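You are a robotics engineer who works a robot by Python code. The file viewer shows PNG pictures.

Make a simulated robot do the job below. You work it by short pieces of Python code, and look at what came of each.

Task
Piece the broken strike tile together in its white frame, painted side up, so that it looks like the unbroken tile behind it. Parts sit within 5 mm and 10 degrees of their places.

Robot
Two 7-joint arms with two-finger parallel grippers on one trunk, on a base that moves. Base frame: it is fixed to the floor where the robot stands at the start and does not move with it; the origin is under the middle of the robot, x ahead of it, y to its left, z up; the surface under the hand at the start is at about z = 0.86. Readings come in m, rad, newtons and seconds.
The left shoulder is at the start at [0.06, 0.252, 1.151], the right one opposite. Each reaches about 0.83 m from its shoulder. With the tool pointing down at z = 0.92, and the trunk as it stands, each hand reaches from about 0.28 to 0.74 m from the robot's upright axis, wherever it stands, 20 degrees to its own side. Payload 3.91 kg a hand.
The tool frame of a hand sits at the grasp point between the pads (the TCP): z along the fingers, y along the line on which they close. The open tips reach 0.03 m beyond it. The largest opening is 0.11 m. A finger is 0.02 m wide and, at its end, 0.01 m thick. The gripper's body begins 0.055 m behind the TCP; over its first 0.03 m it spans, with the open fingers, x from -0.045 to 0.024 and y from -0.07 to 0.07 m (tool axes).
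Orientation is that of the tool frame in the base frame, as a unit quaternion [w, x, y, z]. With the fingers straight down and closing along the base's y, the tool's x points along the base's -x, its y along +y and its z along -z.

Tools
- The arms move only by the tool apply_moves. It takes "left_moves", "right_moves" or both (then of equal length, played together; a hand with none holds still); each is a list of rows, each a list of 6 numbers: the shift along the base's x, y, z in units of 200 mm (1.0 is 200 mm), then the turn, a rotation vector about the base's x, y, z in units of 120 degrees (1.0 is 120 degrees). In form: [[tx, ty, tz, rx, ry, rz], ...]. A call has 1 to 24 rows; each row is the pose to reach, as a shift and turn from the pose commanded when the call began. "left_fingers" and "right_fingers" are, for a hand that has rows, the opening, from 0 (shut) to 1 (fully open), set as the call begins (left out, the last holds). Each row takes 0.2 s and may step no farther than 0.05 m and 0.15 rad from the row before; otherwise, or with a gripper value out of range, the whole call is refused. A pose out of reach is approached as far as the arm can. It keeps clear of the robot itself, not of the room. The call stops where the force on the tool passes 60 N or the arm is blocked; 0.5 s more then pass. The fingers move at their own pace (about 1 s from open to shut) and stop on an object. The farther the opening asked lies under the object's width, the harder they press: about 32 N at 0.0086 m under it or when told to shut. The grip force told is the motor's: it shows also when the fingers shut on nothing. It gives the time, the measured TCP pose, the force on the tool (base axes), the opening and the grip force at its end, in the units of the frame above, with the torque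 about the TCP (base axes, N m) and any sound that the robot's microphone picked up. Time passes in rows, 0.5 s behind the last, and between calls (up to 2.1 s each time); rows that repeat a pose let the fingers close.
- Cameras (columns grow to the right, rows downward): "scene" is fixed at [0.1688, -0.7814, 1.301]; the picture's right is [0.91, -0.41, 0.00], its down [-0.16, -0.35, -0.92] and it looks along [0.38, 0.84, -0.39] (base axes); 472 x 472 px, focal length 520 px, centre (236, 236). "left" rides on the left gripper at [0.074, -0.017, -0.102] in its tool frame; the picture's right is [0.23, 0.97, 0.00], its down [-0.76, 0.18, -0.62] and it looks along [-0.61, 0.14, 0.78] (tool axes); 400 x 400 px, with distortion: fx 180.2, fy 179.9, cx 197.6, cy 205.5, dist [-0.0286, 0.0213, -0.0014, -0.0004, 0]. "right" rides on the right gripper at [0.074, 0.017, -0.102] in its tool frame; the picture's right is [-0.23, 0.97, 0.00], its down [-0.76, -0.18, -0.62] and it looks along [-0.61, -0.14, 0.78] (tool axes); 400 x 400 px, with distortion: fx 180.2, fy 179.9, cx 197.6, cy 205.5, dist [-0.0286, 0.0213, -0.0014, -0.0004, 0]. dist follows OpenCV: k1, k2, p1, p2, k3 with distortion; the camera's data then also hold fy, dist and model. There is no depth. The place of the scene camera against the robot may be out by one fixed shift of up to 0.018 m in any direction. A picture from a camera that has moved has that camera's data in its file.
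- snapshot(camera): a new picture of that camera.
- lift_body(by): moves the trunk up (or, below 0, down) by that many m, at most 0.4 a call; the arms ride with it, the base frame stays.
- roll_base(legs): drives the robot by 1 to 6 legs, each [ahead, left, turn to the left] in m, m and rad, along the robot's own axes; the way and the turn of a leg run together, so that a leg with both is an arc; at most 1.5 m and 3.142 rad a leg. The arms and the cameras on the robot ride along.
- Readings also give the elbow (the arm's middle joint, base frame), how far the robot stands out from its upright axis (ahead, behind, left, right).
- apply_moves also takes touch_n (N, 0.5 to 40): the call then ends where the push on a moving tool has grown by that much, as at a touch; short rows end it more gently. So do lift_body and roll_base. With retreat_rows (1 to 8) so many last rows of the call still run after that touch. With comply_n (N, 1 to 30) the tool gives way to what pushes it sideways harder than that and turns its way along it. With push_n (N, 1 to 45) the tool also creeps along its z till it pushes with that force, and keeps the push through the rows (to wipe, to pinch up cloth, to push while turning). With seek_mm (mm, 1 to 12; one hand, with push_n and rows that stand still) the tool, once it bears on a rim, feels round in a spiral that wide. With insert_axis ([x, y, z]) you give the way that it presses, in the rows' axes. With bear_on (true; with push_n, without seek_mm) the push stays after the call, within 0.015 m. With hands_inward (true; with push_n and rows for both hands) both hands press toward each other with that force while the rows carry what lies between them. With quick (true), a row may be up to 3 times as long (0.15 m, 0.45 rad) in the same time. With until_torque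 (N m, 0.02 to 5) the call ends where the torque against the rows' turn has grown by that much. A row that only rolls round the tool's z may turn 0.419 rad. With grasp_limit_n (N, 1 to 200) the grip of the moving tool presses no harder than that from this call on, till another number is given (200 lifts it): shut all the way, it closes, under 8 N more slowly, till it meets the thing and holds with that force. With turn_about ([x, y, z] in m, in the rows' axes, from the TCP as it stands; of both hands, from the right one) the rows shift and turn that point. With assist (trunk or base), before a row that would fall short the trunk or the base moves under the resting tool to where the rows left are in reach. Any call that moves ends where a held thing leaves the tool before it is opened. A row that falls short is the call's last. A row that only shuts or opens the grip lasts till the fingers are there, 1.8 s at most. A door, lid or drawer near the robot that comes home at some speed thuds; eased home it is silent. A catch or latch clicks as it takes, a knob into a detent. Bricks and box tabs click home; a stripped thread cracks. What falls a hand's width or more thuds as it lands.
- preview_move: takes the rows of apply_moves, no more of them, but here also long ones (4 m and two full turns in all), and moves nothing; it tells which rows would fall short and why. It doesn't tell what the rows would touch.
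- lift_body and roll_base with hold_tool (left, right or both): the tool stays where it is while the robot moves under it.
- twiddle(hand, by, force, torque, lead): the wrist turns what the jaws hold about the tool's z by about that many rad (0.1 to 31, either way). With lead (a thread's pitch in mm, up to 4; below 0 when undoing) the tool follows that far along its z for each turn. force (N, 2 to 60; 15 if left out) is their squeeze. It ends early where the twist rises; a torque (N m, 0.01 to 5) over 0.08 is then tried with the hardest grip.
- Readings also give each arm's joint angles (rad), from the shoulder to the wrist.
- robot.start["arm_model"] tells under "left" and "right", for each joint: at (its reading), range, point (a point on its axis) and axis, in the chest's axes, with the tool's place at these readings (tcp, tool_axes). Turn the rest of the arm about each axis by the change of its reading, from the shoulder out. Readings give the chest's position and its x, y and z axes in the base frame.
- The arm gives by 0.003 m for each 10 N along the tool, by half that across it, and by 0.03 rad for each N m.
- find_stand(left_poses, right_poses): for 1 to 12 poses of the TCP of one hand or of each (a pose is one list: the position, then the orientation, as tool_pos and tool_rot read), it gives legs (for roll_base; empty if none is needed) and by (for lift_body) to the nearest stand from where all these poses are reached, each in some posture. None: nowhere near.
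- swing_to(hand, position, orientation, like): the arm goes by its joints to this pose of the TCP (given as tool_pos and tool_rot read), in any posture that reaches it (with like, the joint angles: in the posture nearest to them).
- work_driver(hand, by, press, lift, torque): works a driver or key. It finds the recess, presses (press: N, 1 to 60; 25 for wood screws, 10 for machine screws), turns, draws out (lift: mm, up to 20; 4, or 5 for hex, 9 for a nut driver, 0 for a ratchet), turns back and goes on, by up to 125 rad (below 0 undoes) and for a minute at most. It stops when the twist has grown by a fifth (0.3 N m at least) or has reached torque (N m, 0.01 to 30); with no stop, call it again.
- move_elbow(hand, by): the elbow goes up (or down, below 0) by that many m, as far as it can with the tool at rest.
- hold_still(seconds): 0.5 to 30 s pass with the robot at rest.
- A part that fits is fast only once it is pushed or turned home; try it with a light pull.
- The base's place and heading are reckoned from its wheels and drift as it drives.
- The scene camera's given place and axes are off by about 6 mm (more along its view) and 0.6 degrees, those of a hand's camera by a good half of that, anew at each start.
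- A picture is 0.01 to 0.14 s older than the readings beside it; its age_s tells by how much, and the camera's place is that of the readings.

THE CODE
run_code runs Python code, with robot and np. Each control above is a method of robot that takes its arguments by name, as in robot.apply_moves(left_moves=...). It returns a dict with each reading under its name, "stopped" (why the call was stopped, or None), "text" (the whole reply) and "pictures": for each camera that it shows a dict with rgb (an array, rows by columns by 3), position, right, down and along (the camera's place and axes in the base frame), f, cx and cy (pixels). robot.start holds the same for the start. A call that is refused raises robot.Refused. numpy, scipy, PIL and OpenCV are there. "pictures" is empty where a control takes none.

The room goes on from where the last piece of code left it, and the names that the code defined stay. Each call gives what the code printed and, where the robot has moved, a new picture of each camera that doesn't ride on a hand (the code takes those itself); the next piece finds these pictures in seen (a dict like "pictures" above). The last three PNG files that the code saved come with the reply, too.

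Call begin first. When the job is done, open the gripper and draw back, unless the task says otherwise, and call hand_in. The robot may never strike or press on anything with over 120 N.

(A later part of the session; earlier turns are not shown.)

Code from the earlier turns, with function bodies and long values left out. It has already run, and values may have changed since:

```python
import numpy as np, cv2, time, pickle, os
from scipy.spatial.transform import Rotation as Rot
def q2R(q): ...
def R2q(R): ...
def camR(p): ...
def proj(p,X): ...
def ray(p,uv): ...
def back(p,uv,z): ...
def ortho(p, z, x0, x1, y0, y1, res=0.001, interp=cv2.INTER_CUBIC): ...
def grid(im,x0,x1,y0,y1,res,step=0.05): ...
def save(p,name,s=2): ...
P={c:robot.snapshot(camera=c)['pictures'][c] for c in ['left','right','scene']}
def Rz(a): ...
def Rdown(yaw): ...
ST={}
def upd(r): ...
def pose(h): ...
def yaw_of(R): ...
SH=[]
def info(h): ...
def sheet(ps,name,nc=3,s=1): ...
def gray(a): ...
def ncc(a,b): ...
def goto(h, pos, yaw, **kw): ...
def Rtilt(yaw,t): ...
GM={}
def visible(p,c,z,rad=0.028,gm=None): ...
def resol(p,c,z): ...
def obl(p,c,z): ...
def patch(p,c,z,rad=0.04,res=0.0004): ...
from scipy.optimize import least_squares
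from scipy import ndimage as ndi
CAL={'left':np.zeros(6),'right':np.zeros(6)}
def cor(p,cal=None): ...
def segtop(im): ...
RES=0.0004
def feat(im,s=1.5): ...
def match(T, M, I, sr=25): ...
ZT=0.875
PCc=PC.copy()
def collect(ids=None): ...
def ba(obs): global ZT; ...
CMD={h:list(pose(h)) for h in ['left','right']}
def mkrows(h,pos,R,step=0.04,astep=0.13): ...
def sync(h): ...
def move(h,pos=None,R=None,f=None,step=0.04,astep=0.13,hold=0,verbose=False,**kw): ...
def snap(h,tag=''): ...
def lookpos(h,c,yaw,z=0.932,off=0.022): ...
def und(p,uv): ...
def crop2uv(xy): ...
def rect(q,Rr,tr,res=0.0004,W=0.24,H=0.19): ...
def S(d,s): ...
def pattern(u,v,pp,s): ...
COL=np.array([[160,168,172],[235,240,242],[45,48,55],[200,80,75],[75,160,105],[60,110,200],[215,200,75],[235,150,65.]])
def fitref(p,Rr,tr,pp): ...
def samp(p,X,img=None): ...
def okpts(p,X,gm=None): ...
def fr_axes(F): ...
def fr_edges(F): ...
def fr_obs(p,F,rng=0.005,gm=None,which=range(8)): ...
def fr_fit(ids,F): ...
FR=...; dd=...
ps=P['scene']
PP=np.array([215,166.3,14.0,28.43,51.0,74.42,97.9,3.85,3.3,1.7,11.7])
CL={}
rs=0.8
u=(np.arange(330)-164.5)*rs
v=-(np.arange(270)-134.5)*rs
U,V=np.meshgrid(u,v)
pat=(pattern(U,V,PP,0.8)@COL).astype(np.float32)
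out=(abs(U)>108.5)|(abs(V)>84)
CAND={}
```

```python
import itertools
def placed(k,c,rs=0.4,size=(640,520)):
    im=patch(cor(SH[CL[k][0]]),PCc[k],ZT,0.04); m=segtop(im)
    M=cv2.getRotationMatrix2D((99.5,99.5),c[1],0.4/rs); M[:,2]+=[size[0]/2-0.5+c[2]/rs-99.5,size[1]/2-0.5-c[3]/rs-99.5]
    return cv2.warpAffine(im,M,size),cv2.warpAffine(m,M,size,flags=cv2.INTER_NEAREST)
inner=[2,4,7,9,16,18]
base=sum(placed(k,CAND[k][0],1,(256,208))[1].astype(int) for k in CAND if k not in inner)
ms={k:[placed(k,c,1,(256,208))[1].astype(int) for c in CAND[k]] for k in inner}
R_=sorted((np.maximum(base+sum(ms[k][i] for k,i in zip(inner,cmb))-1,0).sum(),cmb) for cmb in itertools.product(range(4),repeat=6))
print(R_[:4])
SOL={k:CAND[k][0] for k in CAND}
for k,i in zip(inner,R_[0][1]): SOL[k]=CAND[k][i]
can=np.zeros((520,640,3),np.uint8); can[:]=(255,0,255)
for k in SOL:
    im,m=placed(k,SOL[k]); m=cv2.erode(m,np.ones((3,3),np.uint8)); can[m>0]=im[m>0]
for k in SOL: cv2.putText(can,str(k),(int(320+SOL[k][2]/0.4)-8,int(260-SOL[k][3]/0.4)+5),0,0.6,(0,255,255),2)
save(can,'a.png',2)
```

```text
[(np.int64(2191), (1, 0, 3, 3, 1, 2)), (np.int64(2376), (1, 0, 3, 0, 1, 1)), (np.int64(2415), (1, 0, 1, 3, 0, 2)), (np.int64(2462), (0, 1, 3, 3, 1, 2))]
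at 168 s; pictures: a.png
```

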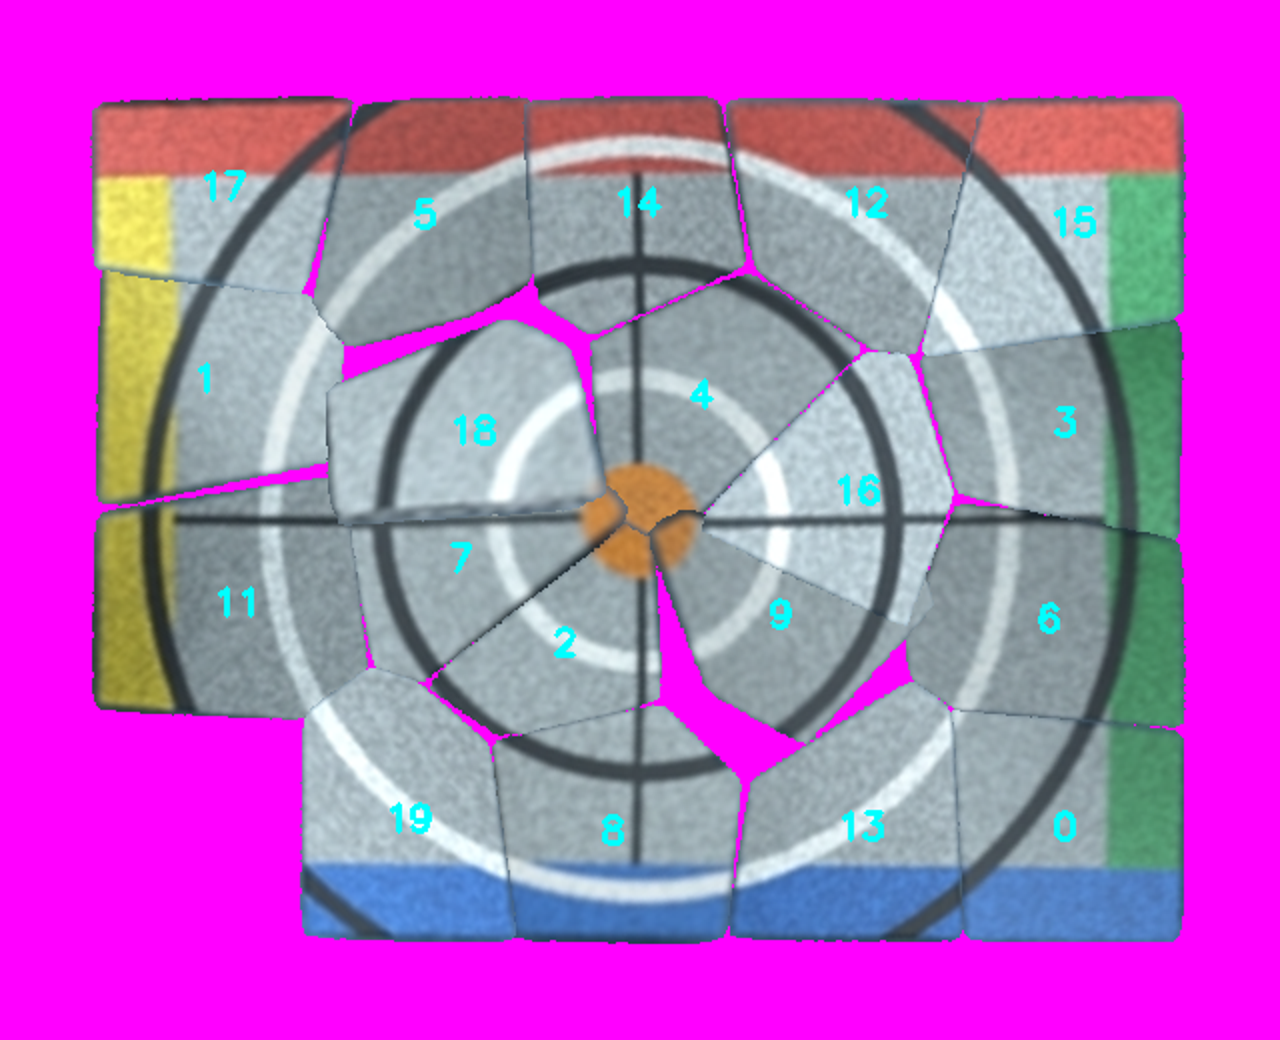

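```python
# piece pose: (x,y [m], ang [deg], z): world = (x,y) + Rz(ang) * B * (tile - CEN[k]); B: u->-y, v->+x
Bm=np.array([[0,1.],[-1,0]])
def R2(a): a=np.radians(a); return np.array([[np.cos(a),-np.sin(a)],[np.sin(a),np.cos(a)]])
CEN={k:np.array(SOL[k][2:4]) for k in SOL}; CEN[10]=np.array([-88.,-61.])
def t2w(k,ps,T):
    xy=ps[:2]+((np.asarray(T)-CEN[k])@Bm.T@R2(ps[2]).T)/1000
    return np.concatenate([xy,np.full(xy.shape[:-1]+(1,),ps[3])],-1)
def w2t(k,ps,X): return ((X[...,:2]-ps[:2])*1000)@R2(ps[2])@Bm+CEN[k]
# initial
VP={}; EP={}
for k in CL:
    for i in CL[k]:
        q=cor(SH[i]); im=patch(q,PCc[k],ZT,0.05); m=segtop(im); r,c=ndi.center_of_mass(m)
        cen=PCc[k]+[-(r-124.5)*RES,-(c-124.5)*RES]
        ct=cv2.findContours(m,cv2.RETR_EXTERNAL,cv2.CHAIN_APPROX_NONE)[0][0][::6,0]
        EP[k,i]=np.stack([PCc[k][0]-(ct[:,1]-124.5)*RES,PCc[k][1]-(ct[:,0]-124.5)*RES],-1)
        VP[k,i]=np.array([cen[0],cen[1],-SOL[k][1],ZT])
for key in VP:
    if key[0]==9: VP[key][2]+=15; 
    if key[0]==18: VP[key][2]+=6
CEN[9]=R2(-15)@CEN[9]; CEN[18]=R2(-6)@CEN[18]
def halfplanes(seeds,k,W,H):
    d=np.delete(seeds,k,0)-seeds[k]; L=np.linalg.norm(d,axis=1); n=d/L[:,None]; off=n@seeds[k]+L/2
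    return np.vstack([n,[[1,0],[-1,0],[0,1],[0,-1]]]),np.r_[off,W/2,W/2,H/2,H/2]
keys=list(VP)
seeds=np.array([CEN[k] for k in range(20)])
def res(x):
    sd=x[:40].reshape(20,2); r=[]
    hp={k:halfplanes(sd,k,PP[0],PP[1]) for k in CL}
    for j,key in enumerate(keys):
        ps=VP[key]+np.r_[x[41+3*j:43+3*j]*0.001,x[43+3*j],0]; T=w2t(key[0],ps,EP[key]); n,o=hp[key[0]]
        r.append((T@n.T-o).max(1)+x[40]); r.append(x[41+3*j:44+3*j]*0.2)
    return np.concatenate(r)
t0=time.time()
s=least_squares(res,np.r_[seeds.ravel(),0,np.zeros(3*len(keys))],loss='soft_l1',f_scale=0.7,max_nfev=40)
print(time.time()-t0,np.sqrt((s.fun**2).mean()),s.x[40])
seeds=s.x[:40].reshape(20,2)
for j,key in enumerate(keys): VP[key]=VP[key]+np.r_[s.x[41+3*j:43+3*j]*0.001,s.x[43+3*j],0]
def clip(poly,n,o):
    out=[]
    for a,b in zip(poly,np.roll(poly,-1,0)):
        da,db=a@n-o,b@n-o
        if da<=0: out.append(a)
        if da*db<0: out.append(a+(b-a)*da/(da-db))
    return np.array(out)
def cell(seeds,k,g,gb=None,W=None,H=None):
    n,o=halfplanes(seeds,k,PP[0] if W is None else W,PP[1] if H is None else H); o=o-g
    if gb is not None: o[-4:]+=g-gb
    poly=np.array([[-200,-200],[200,-200],[200,200],[-200,200.]])
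    for a,b in zip(n,o): poly=clip(poly,a,b)
    return poly
POLY={k:cell(seeds,k,0.3) for k in range(20)}
def overlay(p,k,ps,rad=0.04,res=0.0003,col=(255,0,255)):
    im=patch(p,ps[:2],ps[3],rad,res); X=t2w(k,ps,POLY[k]); h=im.shape[0]/2-0.5
    pts=np.stack([h-(X[:,1]-ps[1])/res,h-(X[:,0]-ps[0])/res],-1)
    cv2.polylines(im,[(pts*16).astype(np.int32)],True,col,1,cv2.LINE_AA,4); cv2.putText(im,str(k),(3,15),0,0.5,(255,255,0),1); return im
sheet([overlay(cor(SH[CL[k][0]]),k,VP[k,CL[k][0]]) for k in sorted(CL)],'a.png',5)
print(seeds.round(1))
```

```text
2.3124032020568848 0.3892457826696756 -0.7682559027584944
[[ 76.9 -61.2]
 [-90.6  24. ]
 [-15.4 -24.2]
 [ 88.7  16.1]
 [ 13.2  23.7]
 [-38.7  60.1]
 [ 81.8 -16.6]
 [-28.2  -8.1]
 [ -7.4 -55.9]
 [ 23.7 -21.1]
 [-84.7 -61.5]
 [-82.9 -16.2]
 [ 42.9  68. ]
 [ 50.  -63.1]
 [ -3.5  60.3]
 [ 83.2  57. ]
 [ 35.2   1. ]
 [-81.4  70.3]
 [-28.3  20.7]
 [-46.1 -61. ]]
at 168 s; pictures: a.png
```

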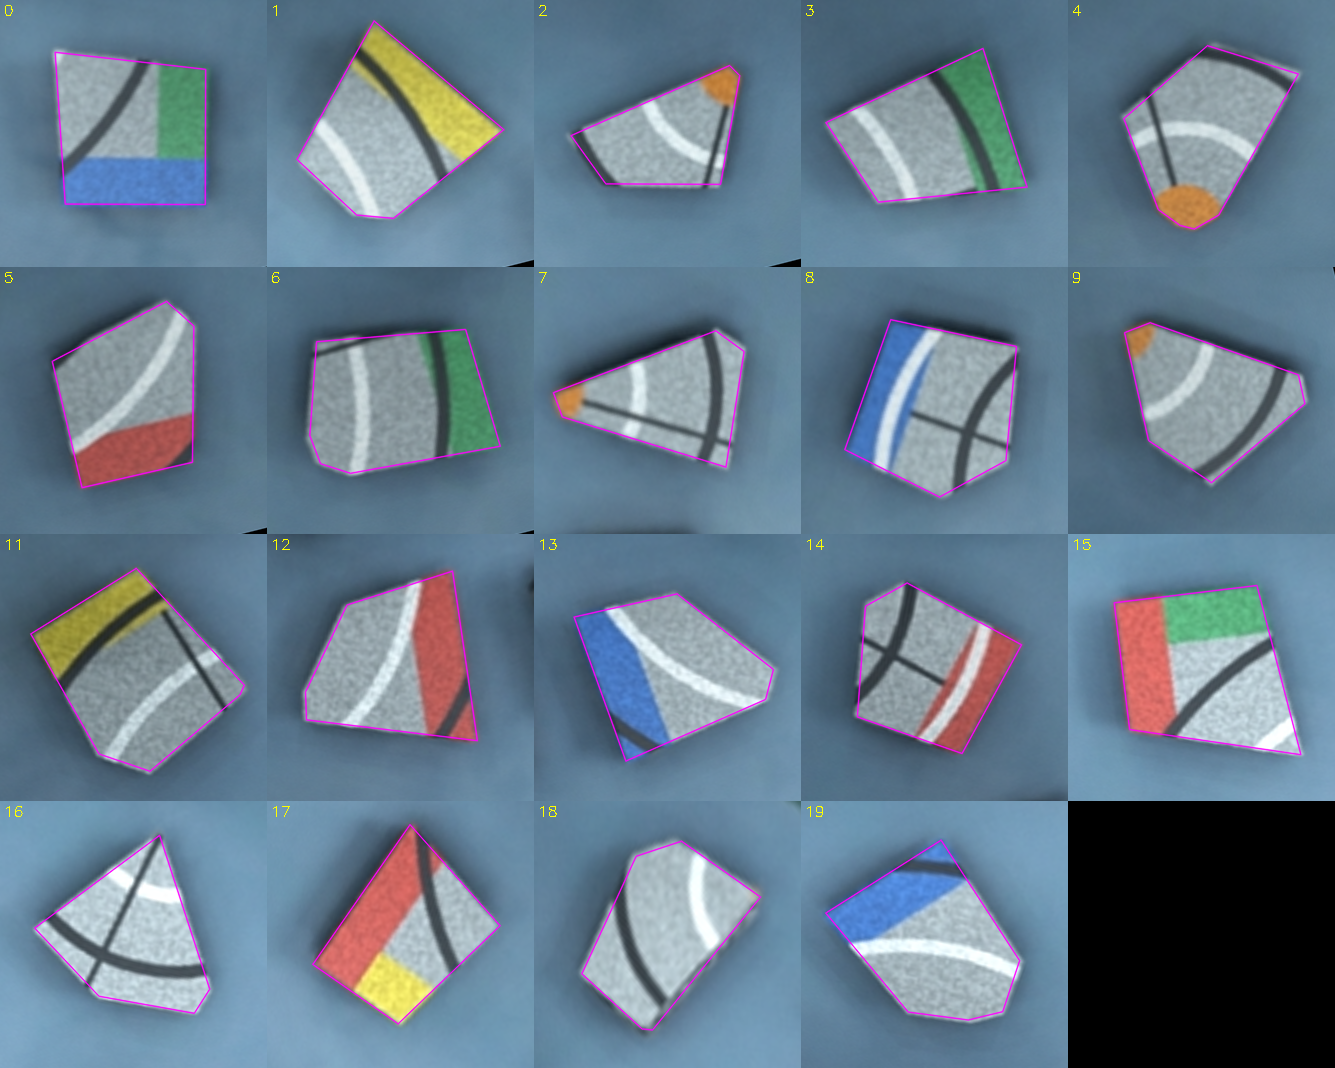

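```python
def polyhp(poly):
    t=np.roll(poly,-1,0)-poly; L=np.linalg.norm(t,axis=1); t=t/L[:,None]; n=np.stack([t[:,1],-t[:,0]],-1)
    return n,(n*poly).sum(1),t,L
def sdist(poly,T):
    n,o,_,_=polyhp(poly); return (T@n.T-o).max(-1)
COLS=np.array([[158,166,172],[222,230,235],[48,53,60],[195,80,75],[72,152,100],[62,112,195],[205,195,75],[220,140,70.]])
# general 3D pose: M=(R,t): world = t + R @ [u-cu, v-cv, 0]/1000
def ps2M(ps):
    R=np.eye(3); R[:2,:2]=R2(ps[2])@Bm; return R,np.array([ps[0],ps[1],ps[3]])
def M2ps(M):
    R,t=M; A=R[:2,:2]@Bm.T; return np.array([t[0],t[1],np.degrees(np.arctan2(A[1,0]-A[0,1],A[0,0]+A[1,1])),t[2]])
def tw(k,M,T,dz=0):
    T=np.asarray(T,float)-CEN[k]; return M[1]+(T@M[0][:,:2].T)/1000+M[0][:,2]*dz
def hit(q,k,M,D):
    R,t=M; s=((t-q['position'])@R[:,2])/(D@R[:,2]); return ((q['position']+D*s[...,None]-t)@R)[...,:2]*1000+CEN[k]
def edge_obs(q,k,M,gm,rng=2.0,img=None,skip=(),seg=4.0):
    img=q['rgb'].astype(np.float32) if img is None else img
    poly=POLY[k]; n,o,t,L=polyhp(poly); ds=np.arange(-rng-1.0,rng+1.01,0.2); out=[]
    for e in range(len(poly)):
        if L[e]<5.5 or e in skip: continue
        m=max(1,int((L[e]-3)/seg)); cs=1.5+(np.arange(m)+0.5)*(L[e]-3)/m
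        T=poly[e]+t[e]*(cs[:,None]+np.linspace(-1.6,1.6,7))[:,:,None,None]+n[e]*ds[None,None,:,None]
        X=tw(k,M,T); ok=okpts(q,X,gm).all((1,2)); pr=samp(q,X,img).mean(1)
        for j in range(m):
            if not ok[j]: continue
            d=ndi.gaussian_filter1d(pr[j],1.5,axis=0,order=1,mode='nearest')
            g=np.linalg.norm(d,axis=1); gi=g[5:-5].argmax()+5
            if gi<=5 or gi>=len(ds)-6 or g[gi]<2.5: continue
            # skip where the paint inside is dark or changes near the edge
            Tin=poly[e]+t[e]*(cs[j]+np.linspace(-1.6,1.6,5))[:,None,None]-n[e]*np.array([0.2,1,1.8,2.5])[None,:,None]
            w=pattern(Tin[...,0],Tin[...,1],PP,0.3).mean(0)
            if w[:,2].max()>0.3 or np.abs(w-w.mean(0)).max()>0.25: continue
            oo=0.5*(g[gi-1]-g[gi+1])/(g[gi-1]-2*g[gi]+g[gi+1])
            out.append((e,ray(q,proj(q,tw(k,M,poly[e]+t[e]*cs[j]+n[e]*(ds[gi]+oo*0.2)))),g[gi]))
    return out
def pix(q,k,M,gm,er=1.6):
    uv=proj(q,tw(k,M,POLY[k])); a=np.clip(np.floor(uv.min(0)).astype(int),0,399); b=np.clip(np.ceil(uv.max(0)).astype(int),0,399)
    vv,uu=np.mgrid[a[1]:b[1]+1,a[0]:b[0]+1]; uu=uu.ravel(); vv=vv.ravel()
    D=ray(q,np.stack([uu,vv],-1).astype(float)); m=(sdist(POLY[k],hit(q,k,M,D))<-er)&(gm[vv,uu]>0)
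    return D[m],q['rgb'][vv[m],uu[m]].astype(float)
def photo(T,I,sig,cen,pp=None):
    w=pattern(T[:,0],T[:,1],PP if pp is None else pp,sig); b=w@COLS; a=(T-cen)/30
    g=np.linalg.lstsq(np.c_[np.ones(len(T)),a]*b.sum(1)[:,None],I.sum(1),rcond=None)[0]
    il=(np.c_[np.ones(len(T)),a]@g)[:,None]; w=w*il
    lam=6.0; gain=(I.sum(0)/(b*il).sum(0))
    c=np.linalg.solve(w.T@w+lam*np.eye(8),w.T@I+lam*COLS*gain)
    return w@c-I
def dM(M,x):
    # x: shift mm (world), rot deg about the piece's axes (z, x, y)
    return M[0]@Rot.from_rotvec(np.radians([x[4],x[5],x[3]])).as_matrix(),M[1]+x[:3]*0.001
def fitp(q,k,M,gm=None,free=(0,1,3),iters=2,sigs=None,we=1.0,skip=(),prior=None,rng=2.0):
    gm=GM[q['cam']] if gm is None else gm; free=list(free); M0=M
    sig0=0.75*resol(q,M[1],M[1][2]) if q['cam']=='left' else 0.6*resol(q,M[1],M[1][2])
    n,o,_,_=polyhp(POLY[k])
    for it in range(iters):
        D,I=pix(q,k,M,gm,er=max(1.5,1.8*sig0))
        if len(D)<150: return None
        eo=edge_obs(q,k,M,gm,skip=skip,rng=rng) if we>0 else []
        if eo: ei=np.array([e[0] for e in eo]); eD=np.array([e[1] for e in eo])
        def res(y):
            x=np.zeros(6); x[free]=y; M2=dM(M,x)
            r=[photo(hit(q,k,M2,D),I,sig0,CEN[k]).ravel()/45]
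            if eo: r.append(((hit(q,k,M2,eD)*n[ei]).sum(1)-o[ei])/0.25*we)
            if prior is not None: r.append(np.r_[(M2[1]-M0[1])*1000,np.degrees(Rot.from_matrix(M0[0].T@M2[0]).as_rotvec())[[2,0,1]]]/prior)
            return np.concatenate(r)
        s=least_squares(res,np.zeros(len(free)),loss='soft_l1',f_scale=1.0,diff_step=None,max_nfev=12)
        x=np.zeros(6); x[free]=s.x; M=dM(M,x)
    nph=3*len(D); er=s.fun[nph:nph+len(eo)]*0.25/max(we,1e-9)
    return dict(M=M,ps=M2ps(M),ph=np.sqrt((s.fun[:nph]**2).mean())*45,ne=len(eo),er=er,eo=eo,npx=len(D),J=s.jac,nph=nph,sig=sig0)
t0=time.time(); FT={}
for key in keys:
    k,i=key; f=fitp(cor(SH[i]),k,ps2M(VP[key]),free=(0,1,2,3),iters=3); FT[key]=f
    print(key,f['ps'].round(4),'ph %.1f ne %d er mean %.2f sd %.2f'%(f['ph'],f['ne'],f['er'].mean(),f['er'].std()))
print(time.time()-t0)
```

```text
(0, 46) [ 0.2919  0.1996 -0.7369  0.8791] ph 5.5 ne 33 er mean -0.13 sd 0.45
(0, 59) [ 0.2935  0.2004 -0.7971  0.8786] ph 5.9 ne 33 er mean -0.14 sd 0.42
(1, 47) [   0.3201    0.281  -130.7298    0.8758] ph 7.9 ne 35 er mean -0.12 sd 0.68
(1, 58) [   0.3201    0.2823 -130.7747    0.8781] ph 6.6 ne 35 er mean -0.11 sd 0.63
(2, 48) [  0.4189   0.2234 -15.187    0.8787] ph 12.8 ne 22 er mean 0.05 sd 0.49
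(2, 57) [  0.4189   0.224  -15.2333   0.88  ] ph 12.5 ne 22 er mean 0.04 sd 0.51
(3, 49) [ 0.4113  0.3284 17.2697  0.8781] ph 6.3 ne 32 er mean -0.04 sd 0.28
(3, 56) [ 0.4112  0.3266 17.2185  0.8782] ph 5.6 ne 32 er mean -0.03 sd 0.28
(5, 50) [   0.5163    0.3353 -166.6098    0.8778] ph 5.4 ne 27 er mean 0.10 sd 0.55
(5, 54) [   0.5176    0.335  -166.5473    0.8783] ph 5.6 ne 27 er mean 0.14 sd 0.58
(4, 51) [ 0.5279  0.2565 16.0101  0.8777] ph 9.2 ne 23 er mean 0.11 sd 0.44
(4, 55) [ 0.5277  0.2562 15.9262  0.8774] ph 8.8 ne 23 er mean 0.10 sd 0.43
(6, 52) [ 0.6176  0.3216 16.3343  0.879 ] ph 7.2 ne 28 er mean -0.02 sd 0.28
(6, 53) [ 0.6175  0.32   16.2945  0.8785] ph 7.4 ne 28 er mean -0.00 sd 0.27
(9, 60) [0.5518 0.1068 7.6559 0.8771] ph 5.9 ne 27 er mean -0.13 sd 0.31
(9, 65) [0.5507 0.105  7.719  0.8783] ph 5.4 ne 27 er mean -0.12 sd 0.32
(8, 61) [   0.654     0.2068 -109.0802    0.8781] ph 6.6 ne 30 er mean -0.13 sd 0.63
(8, 64) [   0.6528    0.2078 -109.0899    0.8798] ph 6.8 ne 30 er mean -0.12 sd 0.62
(7, 62) [  0.6889   0.3116 163.8741   0.8777] ph 10.6 ne 31 er mean 0.03 sd 0.75
(7, 63) [  0.6879   0.3095 163.926    0.8774] ph 9.2 ne 31 er mean 0.06 sd 0.66
(11, 66) [  0.3295  -0.2116 -57.6719   0.8775] ph 10.1 ne 33 er mean -0.05 sd 0.65
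(11, 79) [  0.3288  -0.212  -57.5843   0.8779] ph 10.2 ne 33 er mean -0.12 sd 0.64
(12, 67) [  0.4253  -0.2309 -81.6133   0.8768] ph 7.1 ne 33 er mean 0.06 sd 0.32
(12, 78) [  0.4253  -0.2323 -81.5342   0.8775] ph 7.3 ne 33 er mean 0.06 sd 0.28
(13, 68) [  0.4377  -0.3053 -69.6873   0.8766] ph 7.2 ne 31 er mean 0.03 sd 0.27
(13, 77) [  0.4383  -0.3055 -69.8917   0.877 ] ph 7.1 ne 31 er mean 0.02 sd 0.27
(15, 69) [ 0.5334 -0.3177 96.8445  0.8773] ph 8.2 ne 39 er mean -0.12 sd 0.33
(15, 76) [ 0.5324 -0.3187 96.8129  0.8774] ph 7.3 ne 39 er mean -0.12 sd 0.39
(14, 70) [   0.4975   -0.2017 -118.8506    0.8783] ph 7.8 ne 29 er mean -0.12 sd 0.50
(14, 74) [   0.4986   -0.2008 -118.913     0.8789] ph 8.3 ne 29 er mean -0.11 sd 0.48
(16, 71) [   0.5797   -0.1984 -115.8097    0.8795] ph 12.9 ne 29 er mean 0.03 sd 0.16
(16, 75) [   0.5791   -0.1985 -115.9763    0.8799] ph 11.8 ne 29 er mean 0.04 sd 0.15
(19, 72) [ 5.175000e-01 -6.940000e-02 -1.483707e+02  8.781000e-01] ph 7.9 ne 28 er mean -0.01 sd 0.64
(19, 73) [ 5.18700e-01 -6.81000e-02 -1.48376e+02  8.77500e-01] ph 7.4 ne 28 er mean -0.03 sd 0.64
(17, 80) [ 0.6841 -0.2539 55.1676  0.8787] ph 8.5 ne 32 er mean -0.35 sd 0.68
(17, 81) [ 0.6846 -0.2524 55.3599  0.8802] ph 8.8 ne 32 er mean -0.31 sd 0.71
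(18, 82) [ 0.7004 -0.1687 51.2067  0.8756] ph 6.7 ne 29 er mean -0.11 sd 0.58
5.788994073867798
at 168 s; pictures: none, as the robot has not moved
```

```python
def refine_vor():
    global seeds,POLY,GAP,TW,TH
    pre={}
    for key in keys:
        f=FT[key]; J=f['J'][:f['nph']]
        # photometric-only optimum about this pose
        q=cor(SH[key[1]]); D,I=pix(q,key[0],f['M'],GM[q['cam']],er=1.6)
        def rp(y):
            x=np.zeros(6); x[:4]=y; return photo(hit(q,key[0],dM(f['M'],x),D),I,f['sig'],CEN[key[0]]).ravel()/45
        r0=rp(np.zeros(4)); J=np.stack([(rp(np.eye(4)[i]*0.02)-r0)/0.02 for i in range(4)],1); Q,Rq=np.linalg.qr(J)
        pre[key]=(q,Rq,Q.T@r0,np.array([e[1] for e in f['eo']]))
    def res(x):
        sd=x[:40].reshape(20,2); r=[]; hp={}
        for k in CL:
            n,o=halfplanes(sd,k,x[41],x[42]); o=o.copy(); o[:-4]-=x[40]; hp[k]=(n,o)
        for j,key in enumerate(keys):
            y=x[43+4*j:47+4*j]; q,Rq,r0,eD=pre[key]; T=hit(q,key[0],dM(FT[key]['M'],np.r_[y,0,0]),eD); n,o=hp[key[0]]
            r.append((T@n.T-o).max(1)/0.25); r.append((Rq@y+r0))
        return np.concatenate(r)
    s=least_squares(res,np.r_[seeds.ravel(),GAP,TW,TH,np.zeros(4*len(keys))],loss='soft_l1',f_scale=1.5,max_nfev=15)
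    seeds=s.x[:40].reshape(20,2); GAP,TW,TH=s.x[40:43]
    print('rms',np.sqrt((s.fun**2).mean()),'half gap',GAP,'W,H',TW,TH)
    POLY={k:cell(seeds,k,GAP,0,TW,TH) for k in range(20)}
    for j,key in enumerate(keys): FT[key]=fitp(cor(SH[key[1]]),key[0],dM(FT[key]['M'],np.r_[s.x[43+4*j:47+4*j],0,0]),free=(0,1,2,3),iters=2)
GAP,TW,TH=0.3,214.4,165.7
t0=time.time()
for it in range(3): refine_vor()
print(time.time()-t0)
for key in keys:
    f=FT[key]; print(key,f['ps'].round(4),'ph %.1f ne %d er mean %.2f sd %.2f'%(f['ph'],f['ne'],f['er'].mean(),f['er'].std()))
```

```text
rms 0.5633180626264425 half gap 0.5448334517253728 W,H 215.2103916263078 166.24847233315933
rms 0.5497057513456088 half gap 0.5513738923227163 W,H 215.22470482383832 166.27255835137802
rms 0.5514950647863834 half gap 0.5517002655667105 W,H 215.2232837207613 166.2752216221447
18.549964666366577
(0, 46) [ 0.2921  0.1996 -0.755   0.8785] ph 5.4 ne 33 er mean -0.03 sd 0.19
(0, 59) [ 0.2936  0.2005 -0.8711  0.878 ] ph 5.9 ne 33 er mean -0.04 sd 0.18
(1, 47) [   0.3203    0.2812 -130.5101    0.8768] ph 7.8 ne 35 er mean 0.02 sd 0.12
(1, 58) [   0.3204    0.2824 -130.5666    0.8791] ph 6.5 ne 35 er mean 0.01 sd 0.10
(2, 48) [  0.4188   0.2233 -14.7947   0.8774] ph 12.5 ne 19 er mean 0.00 sd 0.06
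(2, 57) [  0.4188   0.224  -14.8609   0.8785] ph 12.2 ne 19 er mean 0.01 sd 0.07
(3, 49) [ 0.4113  0.3285 17.3131  0.8781] ph 6.3 ne 32 er mean -0.01 sd 0.13
(3, 56) [ 0.4111  0.3267 17.2755  0.8782] ph 5.5 ne 32 er mean -0.00 sd 0.11
(5, 50) [   0.5161    0.3357 -166.7763    0.8778] ph 5.1 ne 29 er mean 0.02 sd 0.14
(5, 54) [   0.5174    0.3353 -166.7638    0.8785] ph 5.3 ne 29 er mean 0.04 sd 0.16
(4, 51) [ 0.5277  0.2563 15.5769  0.8785] ph 9.1 ne 22 er mean 0.07 sd 0.08
(4, 55) [ 0.5274  0.2559 15.5244  0.8782] ph 8.7 ne 23 er mean 0.06 sd 0.10
(6, 52) [ 0.6174  0.3216 16.1784  0.8795] ph 7.0 ne 27 er mean -0.03 sd 0.16
(6, 53) [ 0.6173  0.32   16.2289  0.8791] ph 7.0 ne 27 er mean -0.02 sd 0.14
(9, 60) [0.5522 0.1065 8.0256 0.8774] ph 5.8 ne 26 er mean -0.01 sd 0.08
(9, 65) [0.551  0.1047 8.0691 0.8786] ph 5.3 ne 26 er mean 0.01 sd 0.08
(8, 61) [   0.6539    0.2068 -108.9633    0.8781] ph 6.3 ne 30 er mean -0.01 sd 0.13
(8, 64) [   0.6527    0.2078 -108.9706    0.8798] ph 6.6 ne 30 er mean -0.00 sd 0.11
(7, 62) [  0.6891   0.3115 164.0386   0.8797] ph 10.0 ne 31 er mean 0.02 sd 0.08
(7, 63) [  0.6881   0.3094 164.1299   0.88  ] ph 8.6 ne 31 er mean 0.01 sd 0.09
(11, 66) [  0.329   -0.2114 -57.5147   0.8789] ph 10.0 ne 34 er mean 0.00 sd 0.08
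(11, 79) [  0.3285  -0.2117 -57.4932   0.8791] ph 10.0 ne 34 er mean -0.04 sd 0.11
(12, 67) [  0.4251  -0.2308 -81.6786   0.878 ] ph 7.1 ne 33 er mean 0.04 sd 0.16
(12, 78) [  0.4251  -0.232  -81.5937   0.8786] ph 7.2 ne 33 er mean 0.03 sd 0.12
(13, 68) [  0.4377  -0.3054 -69.6395   0.8762] ph 7.2 ne 29 er mean -0.02 sd 0.17
(13, 77) [  0.4383  -0.3057 -69.8137   0.8765] ph 7.0 ne 29 er mean -0.01 sd 0.13
(15, 69) [ 0.5334 -0.3178 96.8929  0.8771] ph 8.2 ne 38 er mean -0.03 sd 0.12
(15, 76) [ 0.5324 -0.3188 96.8886  0.8771] ph 7.2 ne 38 er mean -0.02 sd 0.14
(14, 70) [   0.4975   -0.2017 -118.9348    0.8782] ph 7.7 ne 28 er mean -0.04 sd 0.14
(14, 74) [   0.4986   -0.2007 -118.9841    0.8789] ph 8.2 ne 28 er mean -0.02 sd 0.13
(16, 71) [   0.5798   -0.1983 -115.8612    0.8785] ph 12.8 ne 30 er mean -0.01 sd 0.09
(16, 75) [   0.5792   -0.1986 -116.0281    0.8789] ph 11.8 ne 30 er mean -0.01 sd 0.09
(19, 72) [ 5.175000e-01 -6.870000e-02 -1.478598e+02  8.779000e-01] ph 7.4 ne 30 er mean -0.02 sd 0.18
(19, 73) [ 5.18600e-01 -6.75000e-02 -1.47919e+02  8.77100e-01] ph 6.9 ne 30 er mean -0.02 sd 0.11
(17, 80) [ 0.684  -0.2541 55.1768  0.878 ] ph 7.4 ne 32 er mean -0.04 sd 0.08
(17, 81) [ 0.6846 -0.2527 55.3667  0.8796] ph 7.6 ne 32 er mean -0.02 sd 0.13
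(18, 82) [ 0.6989 -0.1692 51.8041  0.8794] ph 6.1 ne 29 er mean 0.04 sd 0.36
at 168 s; pictures: none, as the robot has not moved
```

```python
from scipy.sparse import lil_matrix
PW={k:np.mean([FT[k,i]['ps'] for i in CL[k]],0) for k in CL}
for k in PW: PW[k][3]=0.878
def allfits(views,maxres=1.8):
    O=[]
    for i in views:
        q=cor(SH[i])
        for k in PW:
            X=t2w(k,PW[k],POLY[k])
            if not okpts(q,np.vstack([X,X.mean(0)])).all() or resol(q,PW[k],0.877)>maxres or obl(q,PW[k],0.877)>50: continue
            try:
                f=fitp(q,k,ps2M(PW[k]),free=(0,1),iters=1,we=0)
                f=fitp(q,k,f['M'],free=(0,1,2,3),iters=2)
            except Exception as e: continue
            if f is None or f['ph']>16 or f['ne']<12 or f['er'].std()>0.45: continue
            O.append((k,i,proj(q,tw(k,f['M'],POLY[k])),f['ph'],f['er'].std()))
    return O
t0=time.time(); OB=allfits(range(len(SH))); print(len(OB),time.time()-t0)
FOB={i:fr_obs(SH[i],FR) for i in range(len(SH))}; FOB={i:o for i,o in FOB.items() if len(o)>8}; print(list(FOB))
```

```text
167 19.150219440460205
[0, 1, 2, 3, 4, 7, 8, 9, 12, 17, 19, 21, 26, 28, 30, 31, 32, 33, 34, 35, 36, 38, 39, 40, 41, 42, 43, 44, 46, 60, 65, 66, 73]
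at 168 s; pictures: none, as the robot has not moved
```

```python
def pert(q,d):
    q=dict(q); q['position']=q['position']+d[:3]*0.001
    q['right'],q['down'],q['along']=(Rot.from_rotvec(np.radians(d[3:6])).as_matrix()@camR(q)).T; return q
def fullba(intr=False):
    vs=sorted(set(o[1] for o in OB)|set(FOB)); ks=sorted(PW); byv={i:[o for o in OB if o[1]==i] for i in vs}
    ng=12+2+8+6; nk=3*len(ks)
    def un(x):
        cal={'left':CAL['left']+np.r_[x[:3]*0.001,np.radians(x[3:6])],'right':CAL['right']+np.r_[x[6:9]*0.001,np.radians(x[9:12])]}
        z=0.877+x[12]*0.001; sc=1+x[13]*0.01; F=FR+x[14:22]*np.array([.001,.001,1,.001,.001,.001,.001,.001])
        pw={k:np.r_[PW[k][:2]+x[ng+3*j:ng+3*j+2]*0.001,PW[k][2]+x[ng+3*j+2],z] for j,k in enumerate(ks)}
        return cal,z,sc,F,pw
    def res(x,sp=False):
        cal,z,sc,F,pw=un(x); r=[]; dep=[]; E=fr_edges(F)
        XX={k:t2w(k,pw[k],CEN[k]+(POLY[k]-CEN[k])*sc) for k in ks}
        for j,i in enumerate(vs):
            b=ng+nk+6*j; d=x[b:b+6]; q=pert(cor(SH[i],cal),d); a=x[22:25] if q['cam']=='left' else x[25:28]
            q['f']+=a[0]; q['fy']+=a[0]; q['cx']+=a[1]; q['cy']+=a[2]
            for o in byv[i]:
                r.append((proj(q,XX[o[0]])-o[2]).ravel()/0.25); kk=ng+3*ks.index(o[0]); dep.append(list(range(ng))+list(range(kk,kk+3))+list(range(b,b+6)))
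            if i in FOB:
                X=back(q,np.array([o[1] for o in FOB[i]]),F[7]); c=np.array([E[o[0]][0] for o in FOB[i]]); n=np.array([E[o[0]][1] for o in FOB[i]])
                r.append(((X-c)*n).sum(1)*1000/0.5); dep.append(list(range(ng))+list(range(b,b+6)))
            r.append(d/np.array([0.7,0.7,0.7,0.08,0.08,0.08])); dep.append(list(range(b,b+6)))
        r.append(x[22:28]/(2 if intr else 0.001)); dep.append(list(range(ng)))
        r.append(np.r_[cal['left'][:3],cal['right'][:3]]/0.005); dep.append(list(range(ng)))
        if sp:
            A=lil_matrix((sum(map(len,r)),len(x)),dtype=int); n=0
            for rr,dd in zip(r,dep): A[n:n+len(rr),dd]=1; n+=len(rr)
            return A
        return np.concatenate(r)
    x=np.zeros(ng+nk+6*len(vs)); A=res(x,True)
    from scipy.optimize._numdiff import approx_derivative,group_columns
    A=A.tocsc(); gr=group_columns(A)
    for it in range(5):
        r=res(x); J=approx_derivative(res,x,method='2-point',abs_step=1e-4,sparsity=(A,gr)).toarray(); w=1/(1+(r/2)**2)**0.5
        Hh=(J*w[:,None]).T@J; x=x-np.linalg.solve(Hh+1e-9*np.eye(len(x)),(J*w[:,None]).T@r)
    sd=np.sqrt(np.diag(np.linalg.inv(Hh+1e-9*np.eye(len(x))))); cal,z,sc,F,pw=un(x); r=res(x)
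    print('rms',np.sqrt((r**2).mean()).round(3),'z %.4f±%.1fmm scale %.4f±%.4f'%(z,sd[12],sc,sd[13]*0.01),'intr',x[22:28].round(2),sd[22:28].round(2))
    for h in cal: print(h,(cal[h][:3]*1000).round(2),np.degrees(cal[h][3:]).round(3))
    print('sd',sd[:12].round(2)); print('F',[round(float(v),4) for v in F],sd[14:22].round(2))
    D=x[ng+nk:].reshape(-1,6); print('view noise',D.std(0).round(3))
    return cal,z,sc,F,pw,dict(zip(vs,D))
t0=time.time(); B1=fullba(False); B2=fullba(True); print(time.time()-t0)
```

```text
rms 0.513 z 0.8737±1.3mm scale 1.0224±0.0006 intr [ 0. -0. -0.  0. -0. -0.] [0. 0. 0. 0. 0. 0.]
left [ 2.58 -2.13  4.21] [ 0.001  0.251 -0.643]
right [ 3.95 -0.52 -6.57] [-0.315  0.296 -0.315]
sd [0.17 0.83 1.01 0.04 0.03 0.03 0.18 0.83 1.03 0.04 0.03 0.03]
F [0.3493, 0.0005, -1.2932, 0.2488, 0.1982, 0.2218, 0.1715, 0.8724] [0.15 0.13 0.03 0.16 0.17 0.16 0.17 1.3 ]
view noise [0.534 0.629 0.619 0.035 0.025 0.036]
rms 0.503 z 0.8736±1.3mm scale 1.0229±0.0006 intr [-0.14 -0.31 -0.57  0.17 -0.29 -0.37] [0.41 0.11 0.36 0.45 0.12 0.39]
left [ 2.3  -2.36  4.7 ] [ 0.136  0.235 -0.637]
right [ 3.68 -0.89 -6.54] [-0.273  0.28  -0.309]
sd [0.19 0.85 1.22 0.12 0.03 0.03 0.21 0.84 1.23 0.12 0.03 0.03]
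F [0.3492, 0.0005, -1.286, 0.2488, 0.1983, 0.2217, 0.1715, 0.8723] [0.15 0.13 0.03 0.17 0.18 0.16 0.17 1.31]
view noise [0.535 0.634 0.61  0.034 0.025 0.035]
8.876131057739258
at 168 s; pictures: none, as the robot has not moved
```

```python
def cor(p,cal=None):
    if p['cam']=='scene': return p
    c=(CAL if cal is None else cal)[p['cam']]
    R=camR(p); q=dict(p); q['position']=p['position']+R@c[:3]
    R2_=R@Rot.from_rotvec(c[3:6]).as_matrix(); q['right'],q['down'],q['along']=R2_.T
    q['cx']=p['cx']-0.35; q['cy']=p['cy']-0.5
    return q
B1=fullba(False)
cal,z,sc,F,pw,VD=B1
CAL.update(cal); FR=F; ZT=z; PW=pw
PP=PP*sc; seeds=seeds*sc; GAP*=sc; TW*=sc; TH*=sc; CEN={k:CEN[k]*sc for k in CEN}
POLY={k:cell(seeds,k,GAP,0,TW,TH) for k in range(20)}
print(TW,TH,GAP,PP)
def touch(h,xy,z0,zmin,yaw,n=2.0):
    goto(h,[xy[0],xy[1],z0+0.02],yaw); goto(h,[xy[0],xy[1],z0],yaw,hold=2)
    p0=CMD[h][0].copy()
    r=move(h,[xy[0],xy[1],zmin],None,step=0.001,touch_n=n)
    print(h,'touch',pose(h)[0],ST[h+'_ft_force'],'tips at %.4f'%(pose(h)[0][2]-0.03))
    move(h,[xy[0],xy[1],z0+0.02],Rdown(yaw))
    return r
move('left',[0.48,0.16,0.96],Rdown(0),f=0,hold=3); info('left'); save(snap('left'),'a.png')
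r=touch('left',(0.48,0.16),0.902,0.882,0); print(r['text'])
```

```text
rms 0.503 z 0.8737±1.3mm scale 1.0229±0.0006 intr [-0.  0.  0.  0.  0. -0.] [0. 0. 0. 0. 0. 0.]
left [ 2.26 -2.34  4.49] [ 0.109  0.234 -0.637]
right [ 3.63 -0.86 -6.34] [-0.232  0.277 -0.308]
sd [0.17 0.84 1.01 0.04 0.03 0.03 0.18 0.83 1.03 0.04 0.03 0.03]
F [0.3492, 0.0004, -1.2838, 0.2488, 0.1983, 0.2217, 0.1715, 0.8724] [0.15 0.13 0.03 0.16 0.17 0.16 0.17 1.3 ]
view noise [0.536 0.635 0.611 0.034 0.025 0.035]
220.15862696163578 170.0881236324238 0.5643514533451947 [219.93022306 170.11347021  14.32103778  29.08193601  52.16949477
  76.12654512 100.14497134   3.93828539   3.37567319   1.73898316
  11.96829586]
left [0.479  0.161  0.9583] yaw 0.23 tilt 0.26 w 0.0 F [-0.7, -0.4, 0.0] q [2.04, 0.674, -1.538, 1.883, -1.562, 1.602, -1.929] elb [0.3411, 0.4347, 1.1413] chest [0.0464, -0.0007, 1.1458] t 169.9
  STOPPED stopped in row 13 (left hand): the force on the tool changed by as much as was asked; the commanded pose now lies on the row's line, as far along as the tool got
left touch [0.4811 0.16   0.8902] [0.9, 0.5, -0.1] tips at 0.8602
t: 174.4
left_tool_pos: [0.4811, 0.16, 0.8902]
left_tool_rot: [0.002, -0.002, 1.0, 0.001]
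left_ft_force: [0.9, 0.5, -0.1]
left_moment: [-0.01, 0.0, 0.0]
left_gripper_width: 0.0
left_gripper_force: 24.8
left_joint angles: [1.923, 0.668, -1.597, 1.864, -1.689, 1.504, -1.936]
left_elbow: [0.3407, 0.4347, 1.1044]
right_tool_pos: [0.4477, -0.2697, 1.0191]
right_tool_rot: [-0.002, 0.003, 1.0, -0.001]
right_ft_force: [0.0, 0.5, 0.5]
right_moment: [-0.04, -0.02, 0.03]
right_gripper_width: 0.1102
right_gripper_force: 0.1
right_joint angles: [2.142, 0.995, -1.468, 2.019, -1.435, 1.723, -2.098]
right_elbow: [0.2708, -0.5152, 1.1608]
left joints allow a turn about the tool's z of: [1.047, -4.887]
trunk travel left (down, up): [-0.4, 0.114]
robot x, y, heading: [0.0012, 0.0009, 0.001]
stands out: [0.528, 0.291, 0.498, 0.583]
chest position: [0.0463, -0.0007, 1.1457]
chest axes: [[0.8926, 0.0, -0.4508], [0.0, 1.0, 0.0], [0.4508, 0.0, 0.8926]]
stopped in row 13 (left hand): the force on the tool changed by as much as was asked; the commanded pose now lies on the row's line, as far along as the tool got
at 175 s; pictures: scene, a.png
```

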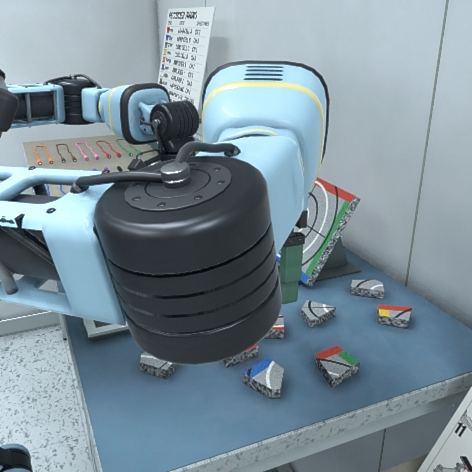

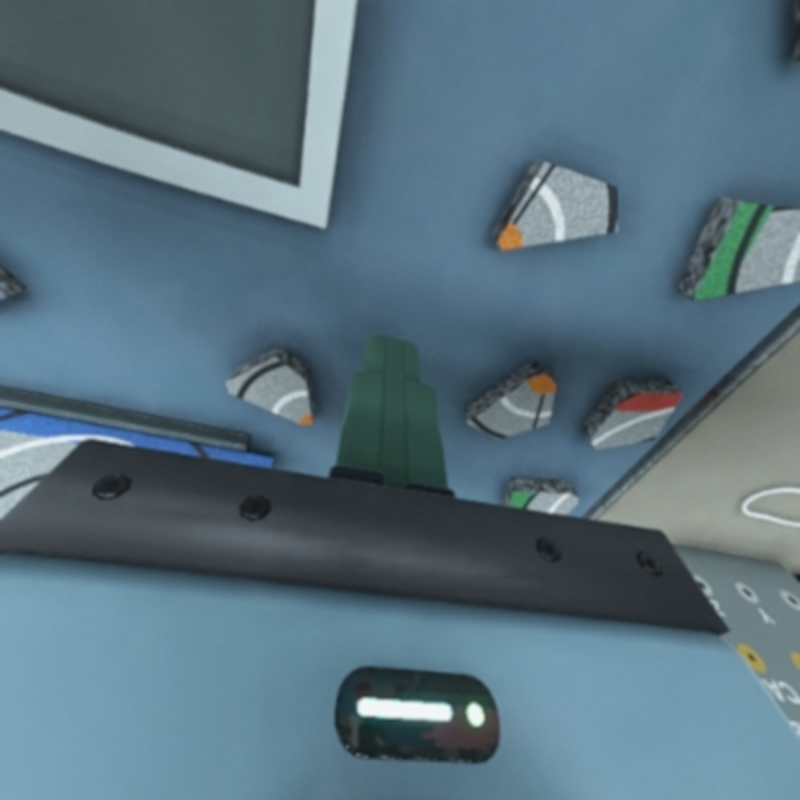

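```python
def still(h,n=4,f=None):
    a={h+'_moves':[[0.]*6]*n}
    if f is not None: a[h+'_fingers']=float(f)
    r=upd(robot.apply_moves(**a)); return r
def fmean(r,h):
    for k in r:
        if k.startswith(h) and 'mean' in k: return np.array(r[k])
    return np.array(r[h+'_ft_force'])
r=still('left',4); print([l for l in r['text'].split('\n') if 'force' in l or 'mean' in l])
def probe(h,xy,z0,yaw,dz=0.0007,nmax=14):
    goto(h,[xy[0],xy[1],z0+0.02],yaw); goto(h,[xy[0],xy[1],z0],yaw,hold=2)
    f0=fmean(still(h,5),h)[2]; L=[]
    for i in range(1,nmax+1):
        r=move(h,[xy[0],xy[1],z0-i*dz],None,hold=3); L.append((CMD[h][0][2],pose(h)[0][2],fmean(r,h)[2]-f0))
        if L[-1][2]>3.5: break
    L=np.array(L); print(h,xy,'cmd',L[-4:,0].round(4),'F',L[-4:,2].round(1),'read-cmd mm',((L[:,1]-L[:,0])*1000).round(1))
    move(h,[xy[0],xy[1],z0+0.02],None)
    return L
L=probe('left',(0.48,0.16),0.894,0)
L=probe('left',(0.38,0.05),0.903,0)
L=probe('left',(0.38,0.117),0.909,0)
L=probe('left',PW[2][:2],0.911,0)
```

```text
['left_ft_force: [-0.2, -0.6, -0.1]', 'left_mean force: [-0.44, 0.04, -0.01]', 'left_gripper_force: 24.9', 'right_ft_force: [-0.8, -0.7, 0.4]', 'right_mean force: [0.01, 0.21, 0.14]', 'right_gripper_force: 0.1']
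left (0.48, 0.16) cmd [0.8905 0.8898 0.8891 0.8884] F [-0.  -0.6  2.4  4. ] read-cmd mm [0.5 0.7 1.5 0.1 0.1 0.9 1.2 1.9]
left (0.38, 0.05) cmd [0.8995 0.8988 0.8981 0.8974] F [-0.   0.1  2.6  5.4] read-cmd mm [-0.7 -0.  -1.2 -1.  -0.2  0.6  1.1  1.8]
left (0.38, 0.117) cmd [0.9055 0.9048 0.9041 0.9034] F [-0.1  1.1  2.7  5.2] read-cmd mm [-0.4  0.3 -0.3  0.4  0.8 -0.3  0.4  1.1]
left [0.41893527 0.2232699 ] cmd [0.9061 0.9054 0.9047 0.904 ] F [-0.1  2.2  2.9  5. ] read-cmd mm [-0.4 -0.1  0.7  0.9  0.4  1.2 -0.7 -0.4  0.3  1. ]
at 220 s; pictures: scene
```

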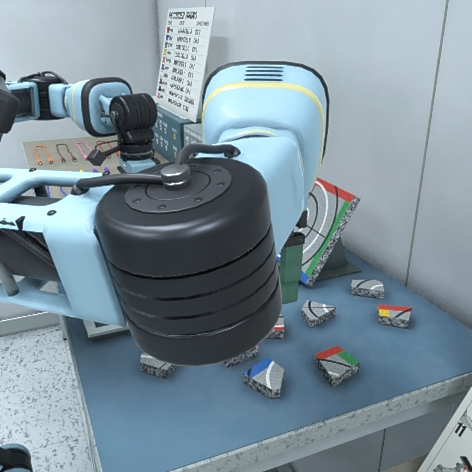

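```python
goto('left',[0.42,0.25,1.0],0,f=1)
for h in CAL:
    p=[p for p in SH if p['cam']==h][0]; CAL[h][:3]+=camR(p).T@np.array([0,0,0.0024])
ZT=0.876; FR[7]=0.8748
for k in PW: PW[k][3]=ZT
for h in ['left','right']:
    E=np.array([np.r_[(p['tp']-p['cp'])*1000+VD[p['id']][:3],np.degrees(Rot.from_matrix(p['tR']@p['cR'].T).as_rotvec())] for p in SH if p['cam']==h and 'cp' in p and p['id'] in VD])
    print(h); print(E.round(2)); print(E.mean(0).round(2),E.std(0).round(2))
goto('right',[0.42,-0.1,0.98],0,f=0,hold=2)
L=probe('right',(0.38,-0.05),0.903,0)
goto('right',[0.42,-0.25,1.0],0,f=1)
```

```text
left
[[ 0.43  0.26 -3.16  0.   -0.11 -0.11]
 [ 1.98  1.72  0.9  -0.11  0.   -0.23]
 [-0.02  0.28 -1.05  0.    0.   -0.11]
 [ 3.41 -1.79 -2.   -0.11  0.   -0.11]
 [-0.46  0.72  0.31 -0.11  0.   -0.23]
 [-0.08  1.2  -1.63  0.    0.   -0.11]
 [ 0.71  0.36 -1.14 -0.11  0.11 -0.23]
 [ 2.06  1.44 -1.87  0.3  -0.12  0.18]
 [ 0.98 -0.23 -2.67  0.41 -0.08  0.03]
 [ 1.52  1.   -0.47  0.36  0.03 -0.08]
 [ 3.25  0.83 -0.22  0.26 -0.02 -0.08]
 [ 0.61 -1.39 -0.5   0.36  0.03 -0.08]
 [ 0.94 -1.25 -2.08  0.26 -0.02 -0.08]
 [ 1.82 -0.19 -1.55  0.15 -0.06  0.03]
 [ 2.28 -2.67 -1.26  0.08  0.08 -0.16]
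 [ 1.17 -0.47  0.25 -0.08  0.24 -0.16]
 [-0.65 -2.44  0.37 -0.08  0.08 -0.16]
 [ 1.31  1.09 -1.3   0.03  0.16  0.21]
 [ 1.09 -1.52 -2.29  0.03 -0.16  0.11]
 [ 1.09 -1.63 -0.6   0.04 -0.16 -0.16]]
[ 1.17 -0.23 -1.1   0.08 -0.   -0.08] [1.07 1.31 1.07 0.17 0.1  0.12]
right
[[-3.3   0.16 -1.7  -0.34  0.23 -0.11]
 [-1.44 -0.21 -2.3  -0.46  0.57 -0.11]
 [-0.99  1.42  2.22 -0.46  0.46 -0.11]
 [-1.93  0.88  0.83 -0.46  0.46 -0.23]
 [-1.61  1.42 -1.12 -0.46  0.46 -0.23]
 [-1.98  0.27 -1.84 -0.46  0.46 -0.11]
 [-1.    0.79 -1.89 -0.46  0.46 -0.23]
 [-2.74 -0.38 -1.05  0.13  0.45 -0.26]
 [-2.95  1.6  -1.92 -0.23  0.34 -0.03]
 [-2.2   1.01 -1.44 -0.25  0.6  -0.18]
 [-2.49 -0.42  0.04 -0.29  0.49 -0.18]
 [-2.35  0.79  1.54 -0.12  0.3  -0.18]
 [-2.52  0.47 -0.74 -0.23  0.34 -0.18]
 [-0.6   1.3  -2.13 -0.23  0.34 -0.18]
 [ 0.25  0.48  0.11  0.32  0.49 -0.16]
 [-3.31  0.65 -1.75 -0.08  0.48 -0.05]
 [-1.77  2.32  0.36 -0.27  0.59  0.01]]
[-1.94  0.74 -0.75 -0.26  0.44 -0.15] [0.94 0.72 1.33 0.22 0.1  0.07]
right (0.38, -0.05) cmd [0.8995 0.8988 0.8981 0.8974] F [0.1 0.6 2.9 4.7] read-cmd mm [-0.3  0.5 -0.4 -0.1  0.7  1.   1.7  2.4]
at 235 s; pictures: scene
```

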